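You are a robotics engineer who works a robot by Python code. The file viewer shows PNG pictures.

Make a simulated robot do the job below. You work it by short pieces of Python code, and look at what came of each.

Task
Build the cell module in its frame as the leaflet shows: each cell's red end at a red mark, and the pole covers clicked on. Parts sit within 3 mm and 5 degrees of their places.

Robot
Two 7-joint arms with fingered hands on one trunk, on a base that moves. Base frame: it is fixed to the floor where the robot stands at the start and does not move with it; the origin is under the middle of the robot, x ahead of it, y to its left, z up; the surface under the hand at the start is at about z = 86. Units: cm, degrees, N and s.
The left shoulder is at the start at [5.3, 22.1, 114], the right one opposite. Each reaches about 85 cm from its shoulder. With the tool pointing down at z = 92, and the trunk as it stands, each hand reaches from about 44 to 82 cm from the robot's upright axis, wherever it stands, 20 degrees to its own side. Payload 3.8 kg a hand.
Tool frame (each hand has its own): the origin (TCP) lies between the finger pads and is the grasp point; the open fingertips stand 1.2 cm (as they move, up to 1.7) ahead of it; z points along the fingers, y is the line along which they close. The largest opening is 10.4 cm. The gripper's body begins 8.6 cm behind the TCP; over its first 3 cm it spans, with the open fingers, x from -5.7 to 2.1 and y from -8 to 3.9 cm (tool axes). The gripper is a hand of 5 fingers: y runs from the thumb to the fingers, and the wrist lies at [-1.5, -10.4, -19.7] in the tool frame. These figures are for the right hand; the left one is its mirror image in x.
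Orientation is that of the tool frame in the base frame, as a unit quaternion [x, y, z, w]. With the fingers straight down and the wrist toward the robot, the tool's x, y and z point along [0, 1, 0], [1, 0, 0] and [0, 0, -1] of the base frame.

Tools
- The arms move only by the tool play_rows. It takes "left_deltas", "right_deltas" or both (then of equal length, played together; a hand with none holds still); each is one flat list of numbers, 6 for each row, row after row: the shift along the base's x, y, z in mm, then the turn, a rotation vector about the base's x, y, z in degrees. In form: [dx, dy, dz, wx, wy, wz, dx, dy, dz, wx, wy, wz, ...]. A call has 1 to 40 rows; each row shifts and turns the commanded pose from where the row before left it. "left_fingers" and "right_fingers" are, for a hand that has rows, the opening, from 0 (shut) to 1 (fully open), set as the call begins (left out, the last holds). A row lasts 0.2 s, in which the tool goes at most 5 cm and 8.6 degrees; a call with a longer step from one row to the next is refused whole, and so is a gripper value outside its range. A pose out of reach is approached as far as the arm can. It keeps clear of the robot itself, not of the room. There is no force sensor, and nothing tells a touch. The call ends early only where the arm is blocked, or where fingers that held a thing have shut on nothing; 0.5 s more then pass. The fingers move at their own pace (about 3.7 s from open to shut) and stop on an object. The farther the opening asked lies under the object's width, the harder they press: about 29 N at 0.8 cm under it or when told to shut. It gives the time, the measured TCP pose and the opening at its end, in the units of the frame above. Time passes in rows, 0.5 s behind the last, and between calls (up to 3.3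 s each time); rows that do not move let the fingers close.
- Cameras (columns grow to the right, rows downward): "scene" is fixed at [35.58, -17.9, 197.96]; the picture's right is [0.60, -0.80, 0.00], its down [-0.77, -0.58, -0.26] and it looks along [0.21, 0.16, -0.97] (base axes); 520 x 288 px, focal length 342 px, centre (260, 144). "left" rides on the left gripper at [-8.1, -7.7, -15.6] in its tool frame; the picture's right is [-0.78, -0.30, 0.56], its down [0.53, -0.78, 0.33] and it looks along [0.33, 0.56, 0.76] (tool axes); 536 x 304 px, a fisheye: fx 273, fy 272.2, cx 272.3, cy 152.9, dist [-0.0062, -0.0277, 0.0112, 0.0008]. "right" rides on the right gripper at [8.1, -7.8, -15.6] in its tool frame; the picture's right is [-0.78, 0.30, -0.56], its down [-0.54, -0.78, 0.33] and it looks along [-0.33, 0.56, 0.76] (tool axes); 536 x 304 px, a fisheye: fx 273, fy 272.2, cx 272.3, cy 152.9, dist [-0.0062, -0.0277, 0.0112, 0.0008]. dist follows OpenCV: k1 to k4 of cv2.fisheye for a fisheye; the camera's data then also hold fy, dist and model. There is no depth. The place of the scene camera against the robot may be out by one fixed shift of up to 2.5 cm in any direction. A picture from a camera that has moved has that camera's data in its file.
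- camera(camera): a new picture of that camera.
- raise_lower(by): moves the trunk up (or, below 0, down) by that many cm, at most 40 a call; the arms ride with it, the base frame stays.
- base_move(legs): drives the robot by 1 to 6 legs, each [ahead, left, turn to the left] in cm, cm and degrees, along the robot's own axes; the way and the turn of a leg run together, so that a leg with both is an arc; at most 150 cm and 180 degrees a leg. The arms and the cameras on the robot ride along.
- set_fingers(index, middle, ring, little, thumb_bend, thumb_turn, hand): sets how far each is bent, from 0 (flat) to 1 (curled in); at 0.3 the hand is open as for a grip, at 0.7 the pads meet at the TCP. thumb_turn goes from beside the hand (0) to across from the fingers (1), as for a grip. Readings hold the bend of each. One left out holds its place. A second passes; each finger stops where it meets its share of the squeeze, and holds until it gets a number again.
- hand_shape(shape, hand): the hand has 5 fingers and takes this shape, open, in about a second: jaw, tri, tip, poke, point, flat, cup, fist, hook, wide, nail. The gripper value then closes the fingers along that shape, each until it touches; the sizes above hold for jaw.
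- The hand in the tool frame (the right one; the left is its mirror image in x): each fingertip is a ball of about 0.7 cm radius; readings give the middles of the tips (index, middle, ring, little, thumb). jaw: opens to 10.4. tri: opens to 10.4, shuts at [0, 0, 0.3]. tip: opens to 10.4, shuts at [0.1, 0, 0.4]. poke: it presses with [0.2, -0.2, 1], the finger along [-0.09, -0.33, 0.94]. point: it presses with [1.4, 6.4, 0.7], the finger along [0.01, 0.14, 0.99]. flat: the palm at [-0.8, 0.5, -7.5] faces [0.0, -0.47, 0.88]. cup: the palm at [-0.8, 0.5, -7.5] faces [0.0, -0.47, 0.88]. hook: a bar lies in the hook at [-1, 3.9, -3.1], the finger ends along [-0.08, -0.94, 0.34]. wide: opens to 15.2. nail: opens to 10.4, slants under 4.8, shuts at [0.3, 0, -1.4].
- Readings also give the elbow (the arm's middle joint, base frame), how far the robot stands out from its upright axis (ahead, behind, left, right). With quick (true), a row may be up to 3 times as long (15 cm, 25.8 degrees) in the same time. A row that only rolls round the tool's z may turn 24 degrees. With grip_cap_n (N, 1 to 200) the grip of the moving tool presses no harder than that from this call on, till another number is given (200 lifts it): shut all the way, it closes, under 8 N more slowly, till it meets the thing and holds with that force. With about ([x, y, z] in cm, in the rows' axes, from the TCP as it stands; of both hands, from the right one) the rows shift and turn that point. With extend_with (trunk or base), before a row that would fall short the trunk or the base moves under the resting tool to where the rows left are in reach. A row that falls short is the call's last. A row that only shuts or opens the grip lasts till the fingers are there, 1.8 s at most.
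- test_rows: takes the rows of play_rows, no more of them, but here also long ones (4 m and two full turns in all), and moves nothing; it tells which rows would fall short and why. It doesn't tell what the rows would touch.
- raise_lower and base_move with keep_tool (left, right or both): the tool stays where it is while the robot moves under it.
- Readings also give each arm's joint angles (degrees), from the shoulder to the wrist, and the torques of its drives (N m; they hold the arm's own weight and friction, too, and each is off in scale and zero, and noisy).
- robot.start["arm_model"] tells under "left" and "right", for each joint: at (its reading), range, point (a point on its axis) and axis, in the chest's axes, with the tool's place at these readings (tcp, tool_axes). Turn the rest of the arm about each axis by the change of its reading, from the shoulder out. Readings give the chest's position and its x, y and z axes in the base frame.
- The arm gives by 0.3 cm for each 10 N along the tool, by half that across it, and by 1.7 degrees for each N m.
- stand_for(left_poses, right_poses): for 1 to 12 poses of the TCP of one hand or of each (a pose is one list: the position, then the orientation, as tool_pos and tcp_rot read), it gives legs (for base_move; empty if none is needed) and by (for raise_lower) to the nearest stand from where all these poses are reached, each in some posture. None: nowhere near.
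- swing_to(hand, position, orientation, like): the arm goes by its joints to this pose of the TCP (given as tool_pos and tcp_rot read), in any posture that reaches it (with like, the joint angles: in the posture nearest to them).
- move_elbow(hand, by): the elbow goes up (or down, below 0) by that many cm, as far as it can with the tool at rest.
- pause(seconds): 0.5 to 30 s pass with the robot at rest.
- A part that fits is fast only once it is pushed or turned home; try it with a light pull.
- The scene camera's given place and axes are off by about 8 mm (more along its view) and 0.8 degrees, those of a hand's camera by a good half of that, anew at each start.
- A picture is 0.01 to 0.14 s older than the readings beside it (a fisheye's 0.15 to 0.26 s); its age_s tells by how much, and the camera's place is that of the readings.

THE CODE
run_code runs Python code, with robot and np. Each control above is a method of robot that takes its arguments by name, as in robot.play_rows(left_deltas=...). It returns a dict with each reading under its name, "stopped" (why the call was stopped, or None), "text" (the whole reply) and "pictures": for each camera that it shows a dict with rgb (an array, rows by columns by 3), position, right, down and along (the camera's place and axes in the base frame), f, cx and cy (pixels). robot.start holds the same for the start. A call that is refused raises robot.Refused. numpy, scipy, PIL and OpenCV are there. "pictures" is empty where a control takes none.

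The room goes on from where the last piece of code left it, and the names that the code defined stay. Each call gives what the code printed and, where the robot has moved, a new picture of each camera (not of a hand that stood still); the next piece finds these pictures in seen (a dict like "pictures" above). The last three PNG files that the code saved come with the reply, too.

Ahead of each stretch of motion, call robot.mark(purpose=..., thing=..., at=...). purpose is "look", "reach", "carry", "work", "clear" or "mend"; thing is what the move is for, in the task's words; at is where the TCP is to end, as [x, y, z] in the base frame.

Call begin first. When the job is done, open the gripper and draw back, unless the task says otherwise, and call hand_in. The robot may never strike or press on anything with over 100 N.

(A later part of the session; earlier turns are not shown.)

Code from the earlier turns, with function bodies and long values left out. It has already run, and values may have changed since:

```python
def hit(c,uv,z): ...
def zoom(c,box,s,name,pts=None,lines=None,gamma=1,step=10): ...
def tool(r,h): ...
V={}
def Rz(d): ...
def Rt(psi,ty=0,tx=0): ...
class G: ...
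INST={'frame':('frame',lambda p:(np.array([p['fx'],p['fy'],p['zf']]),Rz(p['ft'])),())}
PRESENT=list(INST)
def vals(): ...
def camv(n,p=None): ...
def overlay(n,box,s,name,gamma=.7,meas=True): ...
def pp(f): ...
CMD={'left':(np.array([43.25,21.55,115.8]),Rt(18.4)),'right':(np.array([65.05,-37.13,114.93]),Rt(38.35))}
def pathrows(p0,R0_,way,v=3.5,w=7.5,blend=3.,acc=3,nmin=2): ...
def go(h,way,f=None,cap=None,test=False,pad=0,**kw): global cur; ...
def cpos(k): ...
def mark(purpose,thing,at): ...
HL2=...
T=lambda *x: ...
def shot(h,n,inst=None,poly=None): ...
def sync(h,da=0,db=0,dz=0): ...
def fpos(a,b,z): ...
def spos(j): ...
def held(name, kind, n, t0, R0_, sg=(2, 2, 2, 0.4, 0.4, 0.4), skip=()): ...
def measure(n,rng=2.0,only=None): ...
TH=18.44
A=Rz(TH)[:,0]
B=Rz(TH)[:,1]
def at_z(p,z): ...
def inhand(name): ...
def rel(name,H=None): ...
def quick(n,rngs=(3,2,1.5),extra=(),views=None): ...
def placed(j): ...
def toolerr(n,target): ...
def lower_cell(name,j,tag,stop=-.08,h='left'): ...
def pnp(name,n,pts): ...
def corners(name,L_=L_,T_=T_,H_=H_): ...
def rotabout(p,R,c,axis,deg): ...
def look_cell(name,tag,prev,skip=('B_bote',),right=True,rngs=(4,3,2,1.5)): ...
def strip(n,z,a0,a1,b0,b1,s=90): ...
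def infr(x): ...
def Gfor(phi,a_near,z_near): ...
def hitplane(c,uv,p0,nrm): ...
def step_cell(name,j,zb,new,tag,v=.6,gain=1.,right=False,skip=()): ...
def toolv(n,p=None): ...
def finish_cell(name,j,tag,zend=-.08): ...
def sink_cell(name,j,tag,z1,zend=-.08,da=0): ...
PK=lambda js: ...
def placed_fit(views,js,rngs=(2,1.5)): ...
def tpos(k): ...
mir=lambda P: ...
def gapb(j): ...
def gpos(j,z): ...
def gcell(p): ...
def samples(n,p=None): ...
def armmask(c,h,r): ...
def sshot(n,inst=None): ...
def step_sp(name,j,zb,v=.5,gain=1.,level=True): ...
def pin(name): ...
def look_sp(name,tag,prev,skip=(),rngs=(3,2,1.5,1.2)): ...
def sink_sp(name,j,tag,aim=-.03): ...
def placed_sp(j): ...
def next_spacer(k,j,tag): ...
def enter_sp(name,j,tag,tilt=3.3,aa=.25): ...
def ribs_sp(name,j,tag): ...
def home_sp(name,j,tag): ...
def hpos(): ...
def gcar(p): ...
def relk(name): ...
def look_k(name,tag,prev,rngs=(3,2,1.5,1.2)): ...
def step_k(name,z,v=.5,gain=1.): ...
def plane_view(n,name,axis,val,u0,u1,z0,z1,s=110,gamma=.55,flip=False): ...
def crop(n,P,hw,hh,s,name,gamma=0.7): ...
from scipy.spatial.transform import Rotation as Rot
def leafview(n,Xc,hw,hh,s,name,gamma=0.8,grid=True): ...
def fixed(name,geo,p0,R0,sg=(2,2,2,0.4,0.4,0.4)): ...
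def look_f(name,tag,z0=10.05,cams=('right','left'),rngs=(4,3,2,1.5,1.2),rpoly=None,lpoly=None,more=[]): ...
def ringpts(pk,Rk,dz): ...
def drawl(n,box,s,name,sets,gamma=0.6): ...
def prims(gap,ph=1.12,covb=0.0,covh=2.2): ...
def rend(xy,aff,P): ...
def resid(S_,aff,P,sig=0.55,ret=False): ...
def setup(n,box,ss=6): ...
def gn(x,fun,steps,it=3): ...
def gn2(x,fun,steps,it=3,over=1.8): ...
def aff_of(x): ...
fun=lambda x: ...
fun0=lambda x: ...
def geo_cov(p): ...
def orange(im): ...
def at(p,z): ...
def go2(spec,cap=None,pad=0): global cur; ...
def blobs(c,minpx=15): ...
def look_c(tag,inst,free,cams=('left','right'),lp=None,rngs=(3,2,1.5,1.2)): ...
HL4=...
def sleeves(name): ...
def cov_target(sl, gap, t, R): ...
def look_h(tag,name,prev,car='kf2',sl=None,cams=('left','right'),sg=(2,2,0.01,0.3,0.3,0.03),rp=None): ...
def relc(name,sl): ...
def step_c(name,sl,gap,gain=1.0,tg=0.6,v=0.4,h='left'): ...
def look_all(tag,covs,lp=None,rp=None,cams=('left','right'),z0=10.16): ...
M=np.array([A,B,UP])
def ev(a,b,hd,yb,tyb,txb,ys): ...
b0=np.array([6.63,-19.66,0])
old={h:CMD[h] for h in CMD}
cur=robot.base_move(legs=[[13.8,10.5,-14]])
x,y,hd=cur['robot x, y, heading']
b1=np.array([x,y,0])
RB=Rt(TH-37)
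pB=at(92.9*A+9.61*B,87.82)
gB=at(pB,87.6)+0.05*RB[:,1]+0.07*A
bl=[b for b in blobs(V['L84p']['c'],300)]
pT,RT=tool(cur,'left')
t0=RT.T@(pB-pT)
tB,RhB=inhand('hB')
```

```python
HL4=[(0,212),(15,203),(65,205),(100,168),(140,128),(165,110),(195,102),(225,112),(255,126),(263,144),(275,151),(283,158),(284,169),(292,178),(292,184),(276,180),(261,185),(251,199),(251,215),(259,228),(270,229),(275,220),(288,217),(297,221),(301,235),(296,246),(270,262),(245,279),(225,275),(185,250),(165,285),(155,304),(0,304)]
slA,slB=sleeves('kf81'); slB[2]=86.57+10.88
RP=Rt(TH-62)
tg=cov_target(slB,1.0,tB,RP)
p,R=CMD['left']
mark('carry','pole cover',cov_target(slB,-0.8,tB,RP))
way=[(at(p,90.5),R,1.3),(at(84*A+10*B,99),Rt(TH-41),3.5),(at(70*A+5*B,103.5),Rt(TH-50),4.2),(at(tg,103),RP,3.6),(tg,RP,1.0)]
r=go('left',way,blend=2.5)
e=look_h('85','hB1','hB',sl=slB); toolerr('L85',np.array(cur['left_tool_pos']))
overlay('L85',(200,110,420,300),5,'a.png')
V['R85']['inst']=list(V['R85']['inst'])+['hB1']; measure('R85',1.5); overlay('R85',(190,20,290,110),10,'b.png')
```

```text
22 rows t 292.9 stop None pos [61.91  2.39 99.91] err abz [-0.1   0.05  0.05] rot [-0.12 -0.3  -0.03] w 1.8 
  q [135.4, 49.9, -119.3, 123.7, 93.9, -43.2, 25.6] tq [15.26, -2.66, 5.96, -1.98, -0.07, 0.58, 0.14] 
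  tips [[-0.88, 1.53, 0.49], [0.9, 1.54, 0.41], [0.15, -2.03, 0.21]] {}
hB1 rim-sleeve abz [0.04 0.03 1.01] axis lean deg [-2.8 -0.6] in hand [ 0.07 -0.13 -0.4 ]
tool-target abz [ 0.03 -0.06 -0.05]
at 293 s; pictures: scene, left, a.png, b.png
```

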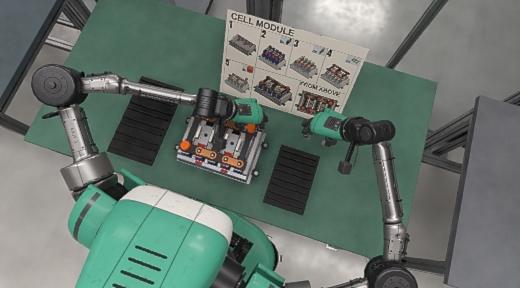

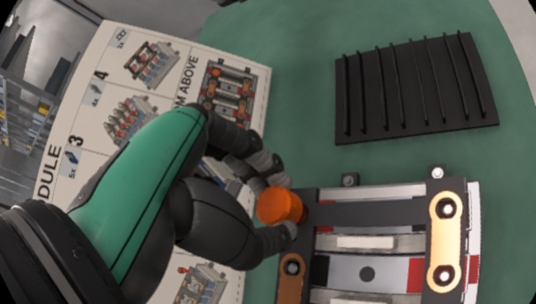

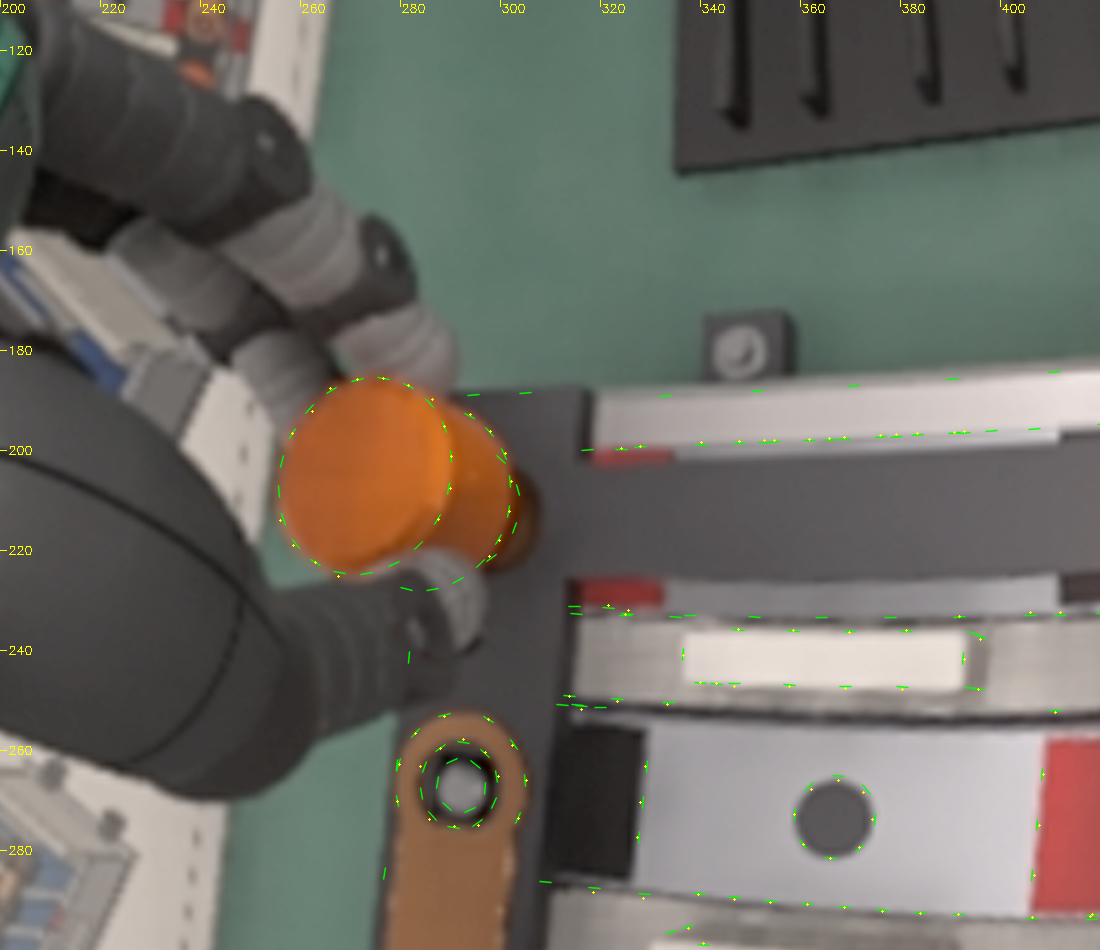

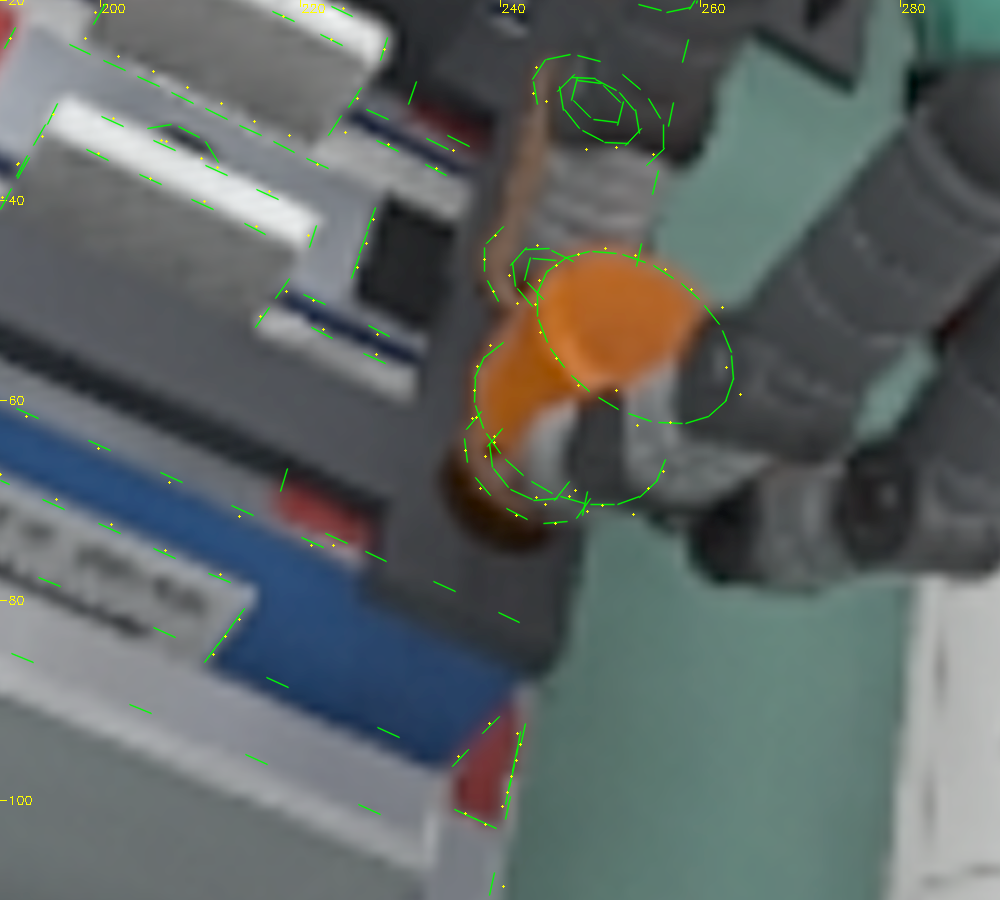

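```python
r=step_c('hB1',slB,0.15,gain=0.8,tg=0.6)
e=look_h('86','hB2','hB1',sl=slB); toolerr('L86',np.array(cur['left_tool_pos']))
if np.linalg.norm(e[:2])<0.13:
    mark('work','pole cover',at(CMD['left'][0],98.0))
    r=step_c('hB2',slB,-0.8,gain=1.0,tg=0.5,v=0.3)
    e=look_h('87','hB3','hB2',sl=slB,sg=(3,3,0.01,0.3,0.3,0.08)); toolerr('L87',np.array(cur['left_tool_pos'])); n_='87'; h_='hB3'
else: n_='86'; h_='hB2'
overlay('L'+n_,(240,160,340,290),8,'a.png')
V['R'+n_]['inst']=list(V['R'+n_]['inst'])+[h_]; measure('R'+n_,1.5); overlay('R'+n_,(215,35,280,95),15,'b.png')
```

```text
5 rows t 294.2 stop None pos [62.   2.2 99. ] err abz [-0.08 -0.15 -0.01] rot [-0.22 -0.44 -0.53] w 1.86 
  q [133.6, 50.0, -119.3, 122.8, 95.1, -42.3, 23.9] tq [15.07, -3.65, 5.85, -2.39, -0.07, 0.58, 0.11] 
  tips [[-0.88, 1.53, 0.49], [1.0, 1.65, 0.31], [-0.02, -1.99, 0.32]] {}
hB2 rim-sleeve abz [ 0.03 -0.04  0.17] axis lean deg [-2.3 -0.3] in hand [ 0.04 -0.14 -0.41]
tool-target abz [0.02 0.08 0.02]
6 rows t 295.7 stop None pos [61.94  2.27 98.13] err abz [-0.12 -0.11  0.09] rot [ 0.06 -0.32 -0.49] w 1.87 
  q [132.2, 49.9, -119.4, 122.1, 95.4, -41.9, 23.3] tq [14.18, -3.58, 5.09, -1.99, -0.13, 0.26, 0.03] 
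  tips [[-0.91, 1.42, 0.38], [1.0, 1.65, 0.31], [-0.02, -1.99, 0.32]] {}
hB3 rim-sleeve abz [ 0.    0.04 -0.7 ] axis lean deg [ 0.4 -0.6] in hand [ 0.09 -0.16 -0.47]
tool-target abz [ 0.07  0.04 -0.03]
at 296 s; pictures: scene, left, a.png, b.png
```

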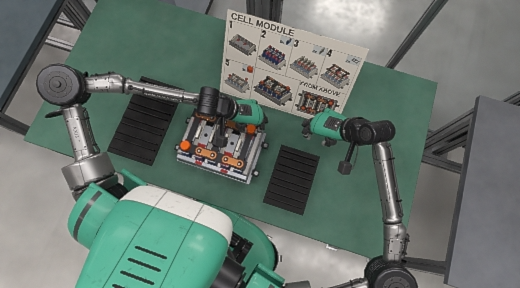

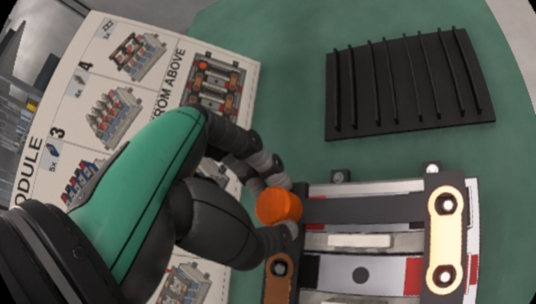

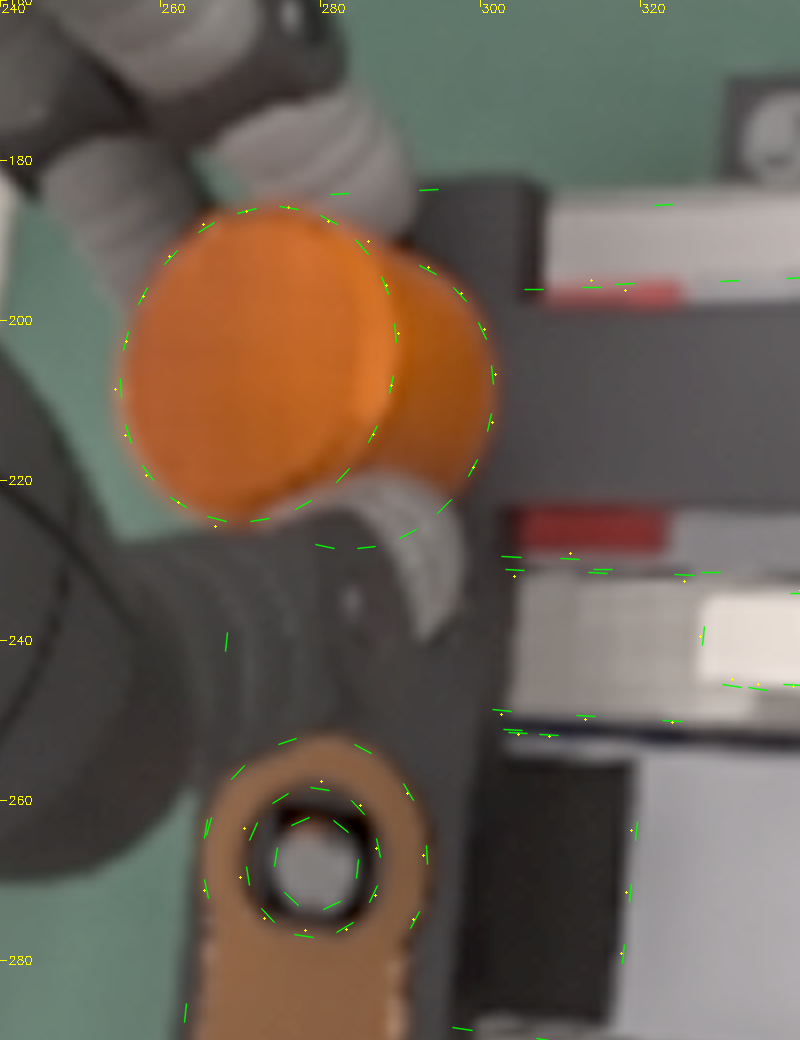

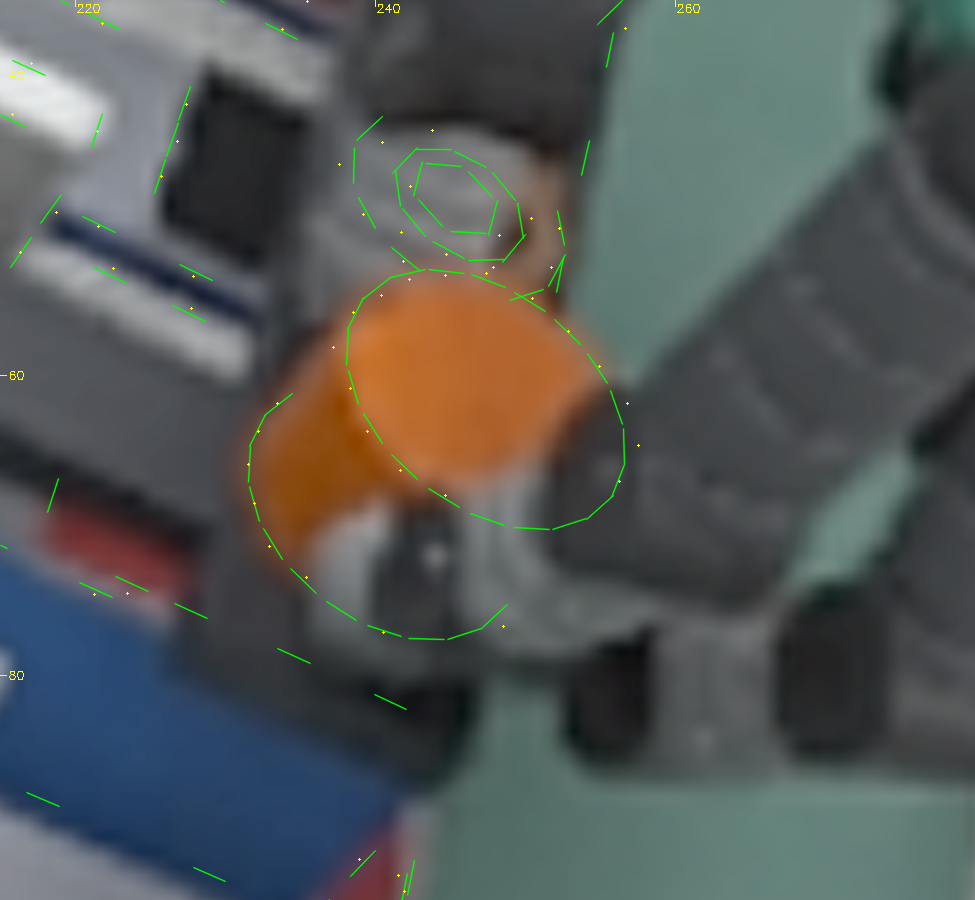

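```python
p,R=CMD['left']
r=go('left',[(p+np.array([0,0,-1.15]),R,0.3)],f=0.0,cap=22)
RPB=[[(256,59),(250,64),(246,68),(238,68),(234,73),(236,81),(300,85),(330,0),(232,0),(234,53),(240,51),(250,52)]]
look_all('88',[('cB',slB)],rp=RPB)
overlay('L88',(240,160,340,290),8,'a.png'); overlay('R88',(215,35,280,95),15,'b.png')
```

```text
6 rows t 297.2 stop None pos [61.92  2.19 97.84] err abz [-0.16 -0.18  0.95] rot [-0.41 -0.4  -0.38] w 1.71 
  q [132.7, 49.4, -120.6, 122.1, 95.2, -40.7, 23.7] tq [7.52, -4.4, 0.92, -0.03, -0.14, -1.25, -0.13] 
  tips [[-0.85, 1.21, 0.4], [0.84, 1.48, 0.19], [0.07, -2.06, 0.3]] {}
kf88 abz [ 0.04 -0.08 10.1 ] rot [-0.35 -0.6   0.24]
sleeves [-5.61  8.52 10.72] [ 5.66 -8.67 10.94]
cB rim [ 5.67 -8.64 10.02] rim-sleeve [ 0.    0.02 -0.92] lean [-0.2 -0.8]
at 297 s; pictures: scene, left, a.png, b.png
```

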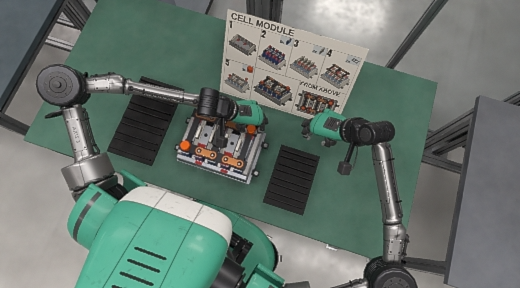

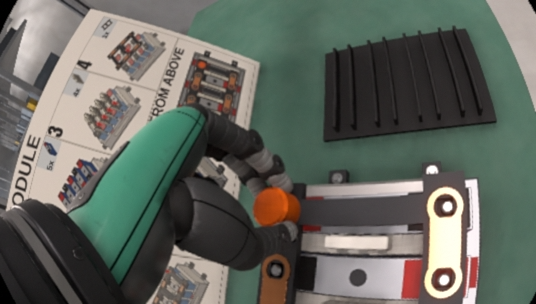

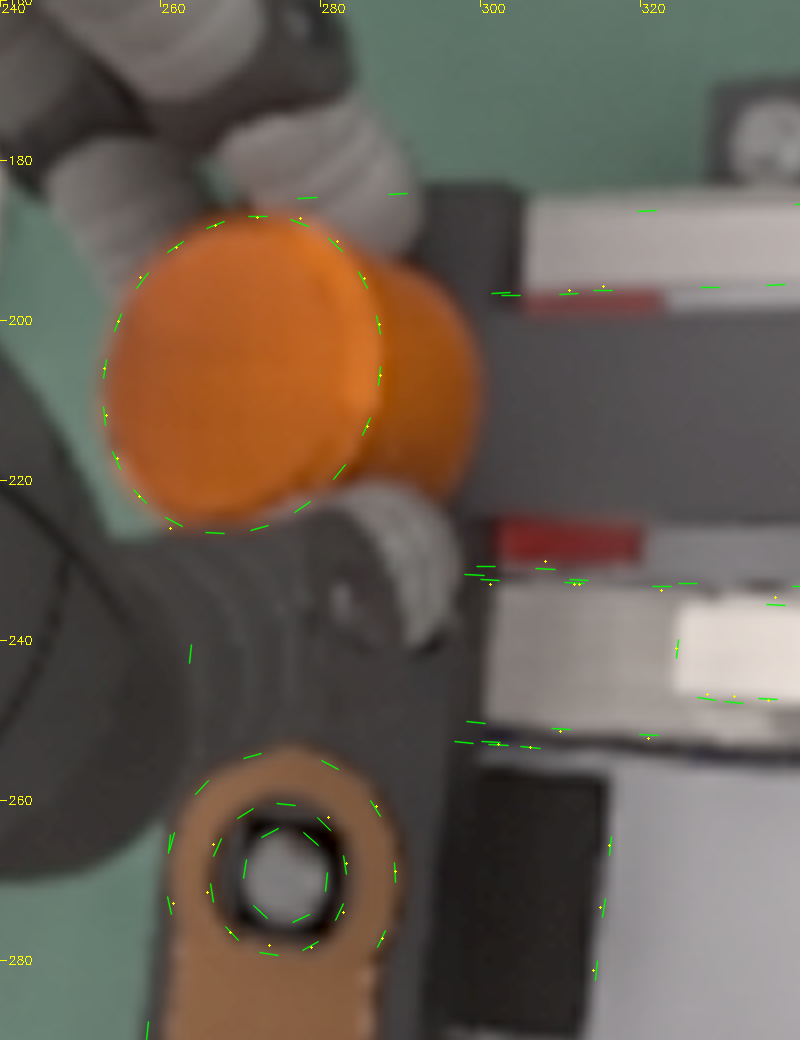

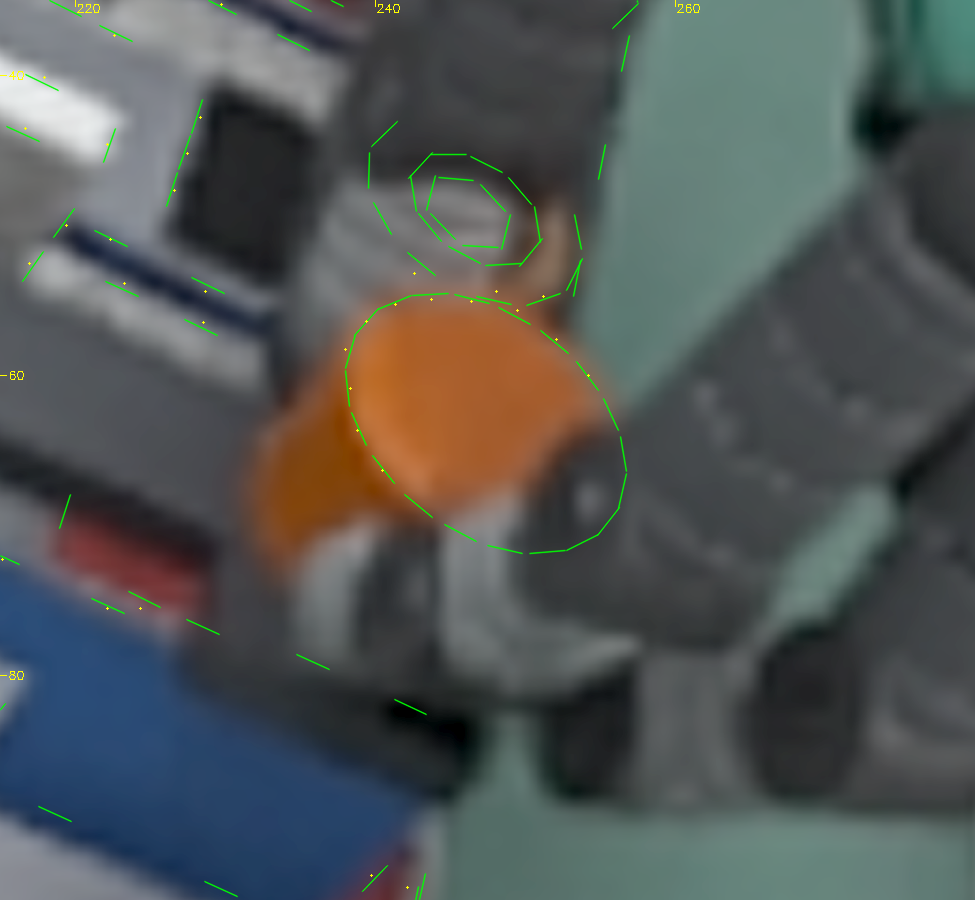

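```python
p,R=CMD['left']
mark('work','pole cover',at(p,98.35))
r=go('left',[(at(p,98.35),R,0.4)],f=0.0,cap=12)
look_all('89',[('cB',slB)],rp=RPB)
overlay('L89',(240,160,340,290),8,'a.png'); overlay('R89',(215,35,280,95),15,'b.png')
```

```text
6 rows t 298.6 stop None pos [61.77  2.45 98.32] err abz [-0.22  0.12 -0.03] rot [-0.18 -0.05 -0.39] w 1.68 
  q [132.9, 49.9, -119.7, 122.0, 96.4, -41.9, 22.9] tq [16.5, -2.81, 6.85, -2.7, -0.05, 0.51, 0.08] 
  tips [[-0.98, 1.32, 0.37], [0.9, 1.51, 0.25], [0.07, -2.06, 0.3]] {}
kf89 abz [ 0.03 -0.04 10.18] rot [-0.3  -0.83  0.43]
sleeves [-5.65  8.54 10.79] [ 5.68 -8.61 11.04]
cB rim [ 5.73 -8.59 10.16] rim-sleeve [ 0.05  0.03 -0.88] lean [-1.3 -0.4]
at 299 s; pictures: scene, left, a.png, b.png
```

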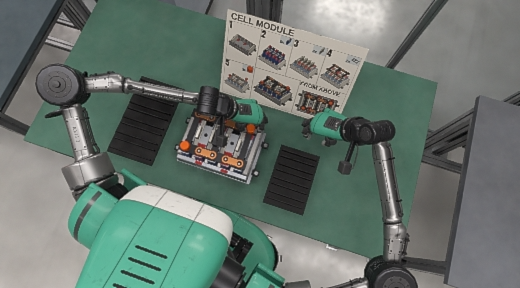

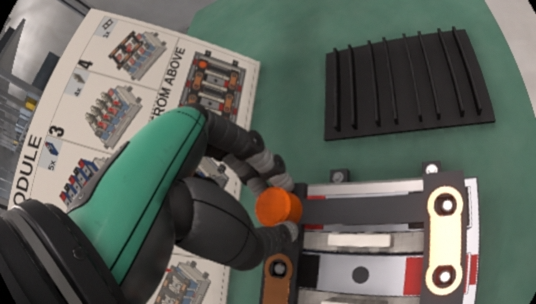

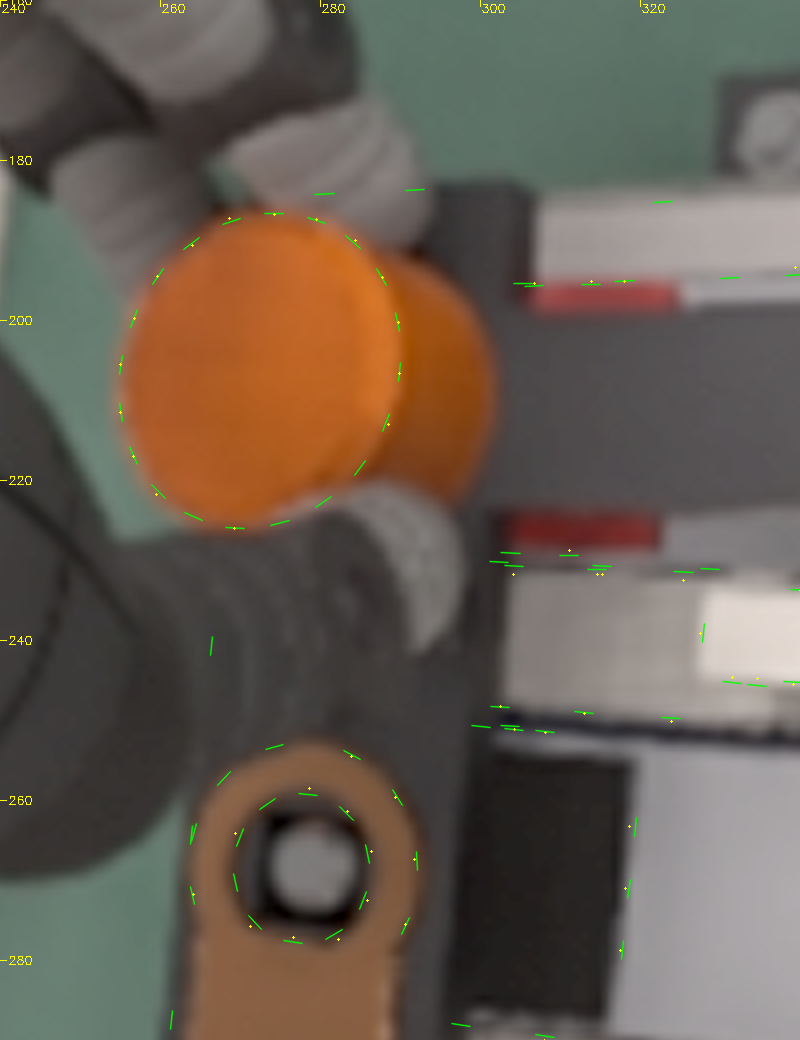

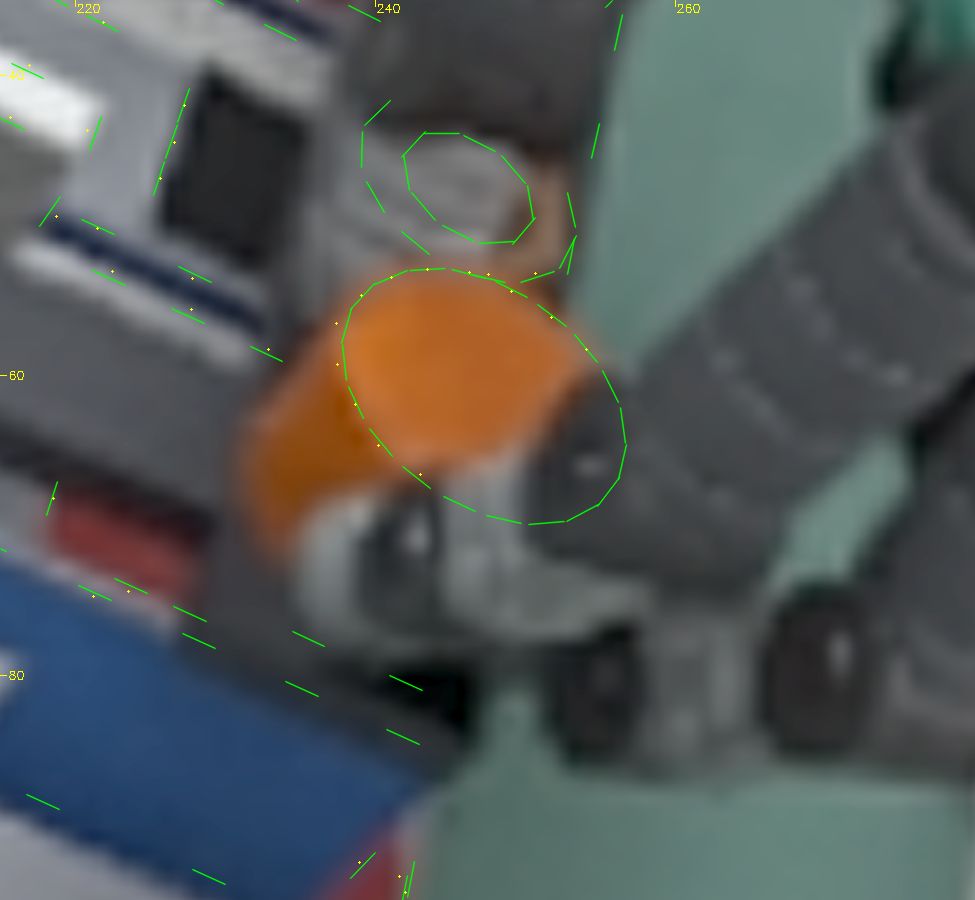

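```python
p,R=CMD['left']
r=go('left',[(at(p,97.85),R,0.3)])
end=at(fpos(3,24,0),108)
mark('clear','pole cover',end)
r=go('left',[],f=0.4)
r=go('left',[(at(p,104),R,2.0),(at(fpos(4.5,3,0),107.5),Rt(TH-70),3.5),(end,Rt(TH-80),3.8)],blend=2.0)
PRESENT[:]=[x for x in PRESENT if not x.startswith('cA')]
look_all('90',[('cA',slA),('cB',slB)],lp=[HL2])
overlay('L90',(180,0,420,190),6,'a.png'); overlay('R90',(100,0,290,150),7,'b.png')
sshot('S90',[x for x in PRESENT if not x.startswith('kf')]+['kf90','cA90','cB90']); zoom(camv('S90'),(150,60,350,200),7,'c.png',gamma=0.85)
```

```text
4 rows t 299.6 stop None pos [61.92  2.28 98.02] err abz [-0.13 -0.09  0.17] rot [-0.18 -0.05 -0.39] w 1.77 
  q [132.5, 49.7, -119.9, 122.0, 95.7, -41.6, 23.2] tq [14.29, -4.16, 5.22, -2.63, -0.08, 0.35, 0.01] 
  tips [[-0.98, 1.22, 0.34], [0.9, 1.51, 0.25], [0.12, -2.1, 0.26]] {}
1 rows t 301.1 stop None pos [61.91  2.29 97.77] err abz [-0.14 -0.08 -0.08] rot [-0.01  0.14 -0.29] w 4.22 
  q [132.4, 49.6, -120.0, 121.9, 95.8, -41.6, 23.1] tq [15.81, -3.42, 5.92, -2.0, 0.04, 0.48, 0.09] 
  tips [[-0.93, 2.77, 0.4], [0.89, 2.76, 0.41], [0.08, -2.92, 0.29]] {}
15 rows t 305.1 stop None pos [ 49.09  32.79 108.18] err abz [0.07 0.11 0.18] rot [-0.08 -0.14 -0.31] w 4.22 
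  q [146.2, 102.5, -107.0, 114.4, 122.2, -95.2, -42.6] tq [6.88, -9.8, 5.65, -0.31, 0.6, 0.28, -0.02] 
  tips [[-0.93, 2.77, 0.4], [0.89, 2.76, 0.41], [0.08, -2.92, 0.29]] {}
kf90 abz [ 0.06 -0.06 10.12] rot [-0.35 -0.38  0.39]
sleeves [-5.61  8.53 10.76] [ 5.71 -8.63 10.94]
cA rim [-5.61  8.53 10.02] rim-sleeve [-0.    0.   -0.74] lean [-0.  -0.3]
cB rim [ 5.72 -8.59 10.04] rim-sleeve [ 0.01  0.04 -0.9 ] lean [-0.7 -0.3]
at 305 s; pictures: scene, left, a.png, b.png, c.png
```

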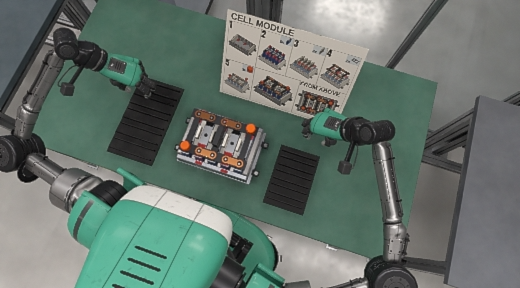

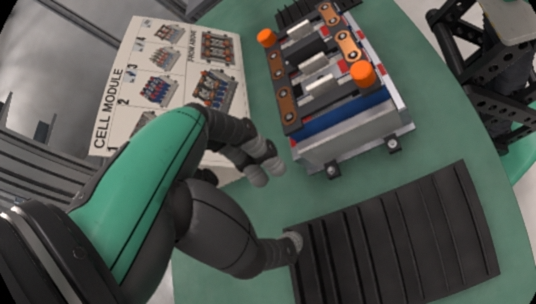

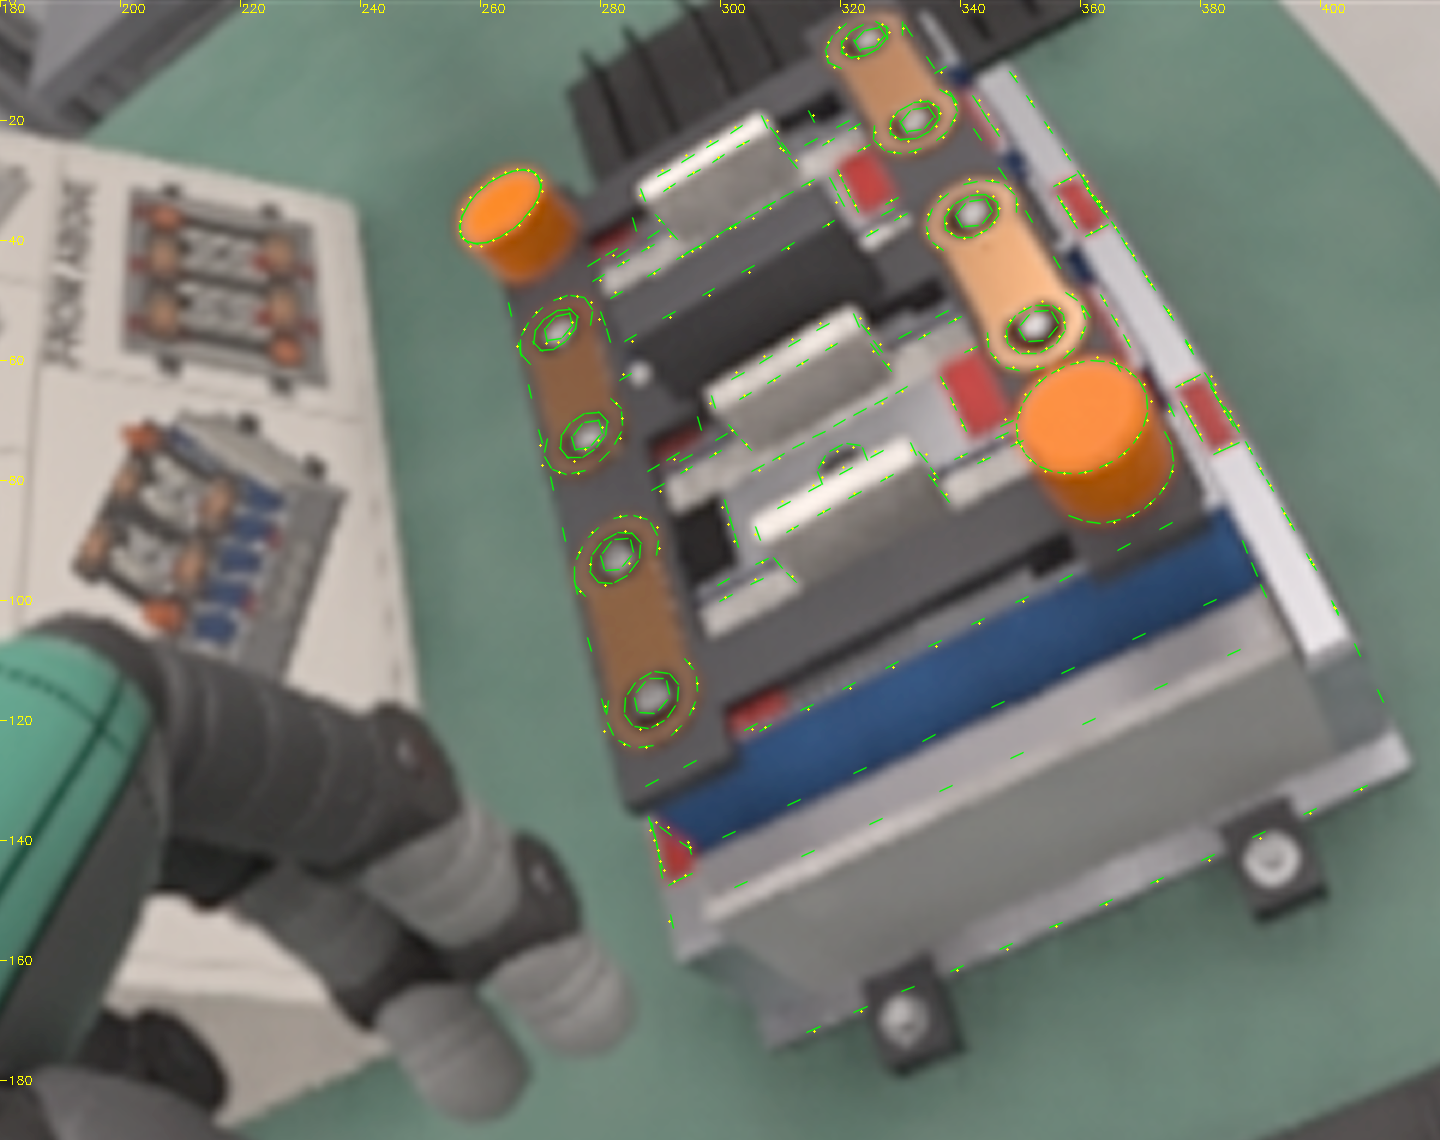

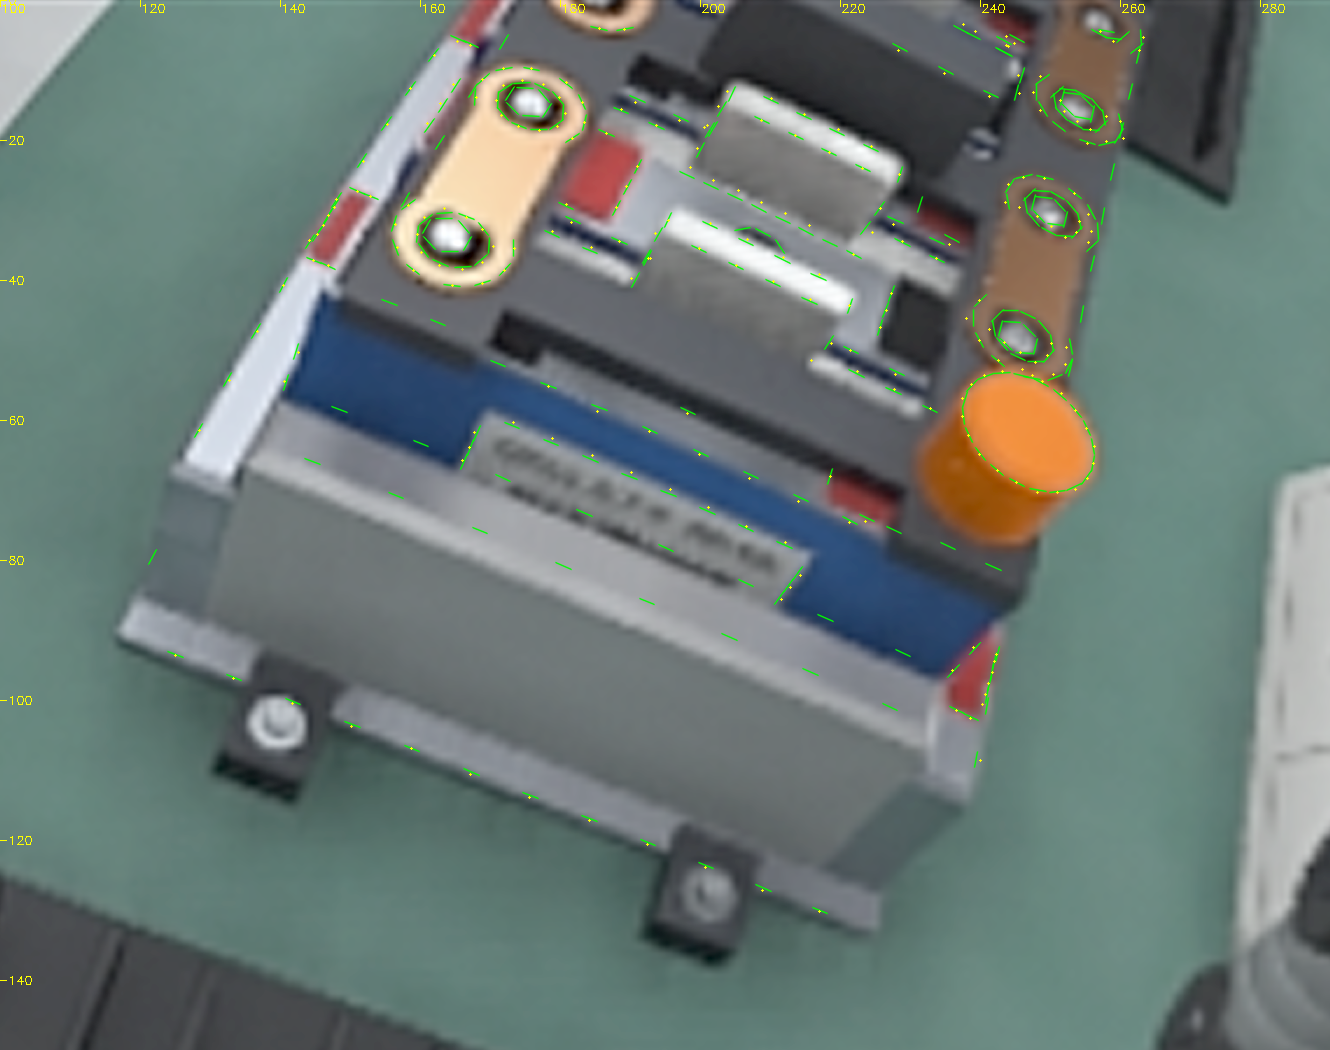

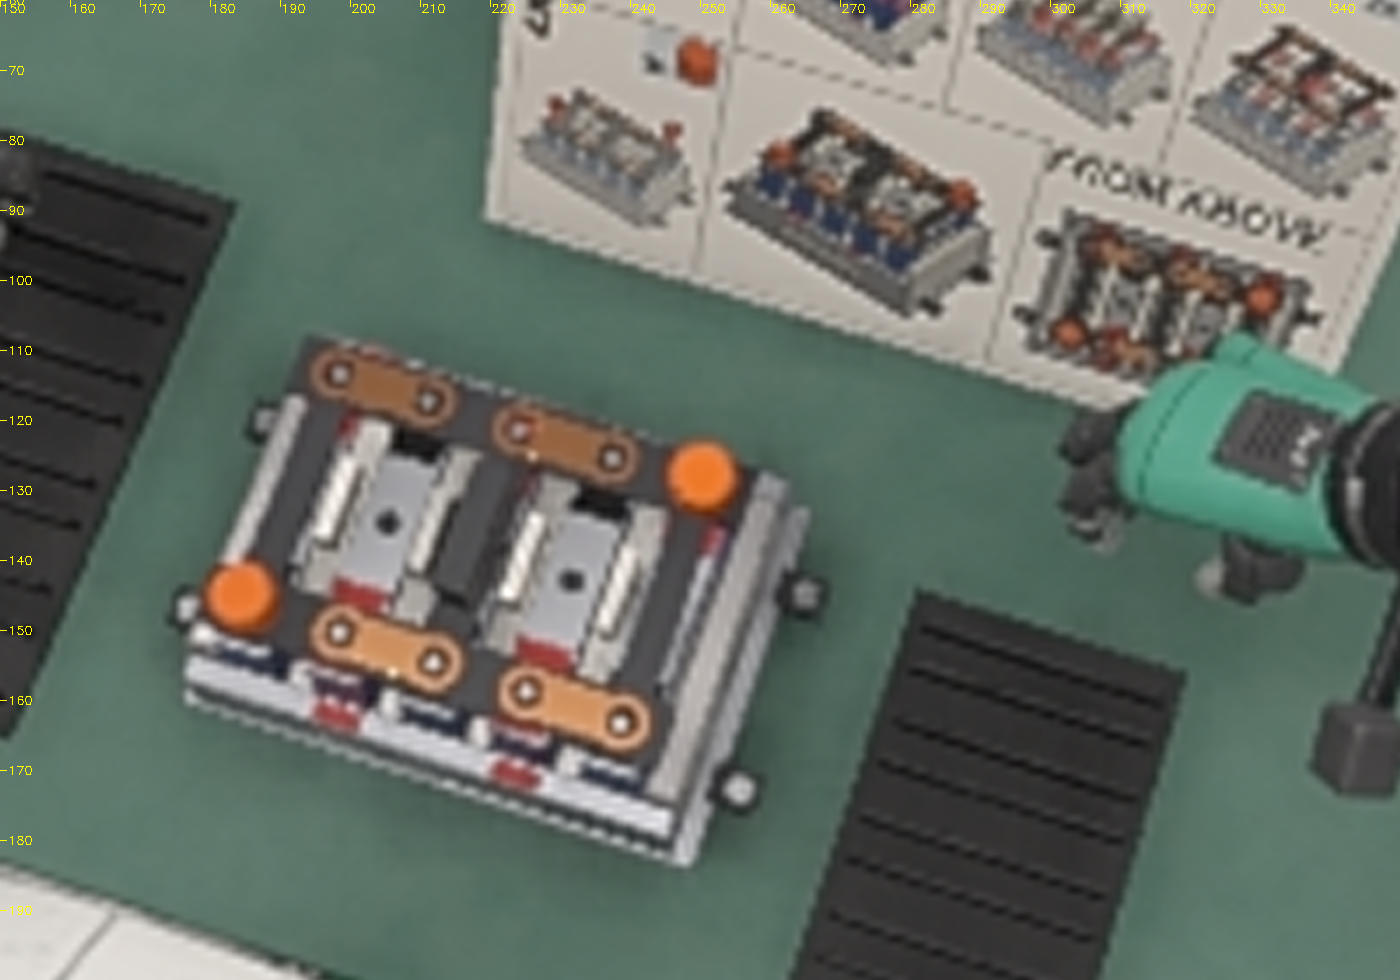

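```python
ex=[f'p{j}{k}' for j in range(5) for k in 'abtz']+[f'q{j}{k}' for j in range(4) for k in 'abtz']+['kf90','cA90','cB90']
quick('L90',views=['L90','R90','S90'],rngs=(2,1.5,1.2),extra=ex)
v=vals()
for n in [f'p{j}' for j in range(5)]+[f'q{j}' for j in range(4)]: print(n,[round(float(v[n+k]),2) for k in 'abzt'])
print('carrier',np.round(infr(INST['kf90'][1](v)[0]),2),[round(float(v[f'kf90_{i}']),2) for i in range(3)])
for n in ('cA90','cB90'): print(n,np.round(infr(INST[n][1](v)[0]),2))
print(cur['left_width'],cur['right_width'],np.round(infr(np.array(cur['left_tool_pos'])),1),np.round(infr(np.array(cur['right_tool_pos'])),1))
```

```text
p0 [-0.16, -0.1, -0.04, 0.04]
p1 [-0.07, 0.06, 0.14, 0.43]
p2 [-0.08, -0.23, 0.11, -0.15]
p3 [-0.04, -0.06, 0.1, -0.02]
p4 [-0.04, 0.05, -0.05, -0.17]
q0 [-0.11, 0.0, 0.03, 0.41]
q1 [-0.1, -0.09, -0.04, 0.54]
q2 [-0.1, -0.11, -0.04, 0.13]
q3 [-0.08, -0.16, -0.02, 0.02]
carrier [ 0.03 -0.03 10.15] [-0.28, -0.51, 0.49]
cA90 [-5.63  8.51 11.83]
cB90 [ 5.68 -8.58 11.88]
4.22 3.1 [ 3.1 24.1 21.6] [  6.3 -28.1  19.5]
at 305 s; pictures: none, as the robot has not moved
```

Request:
hand_in()

```text
Handed in.
```

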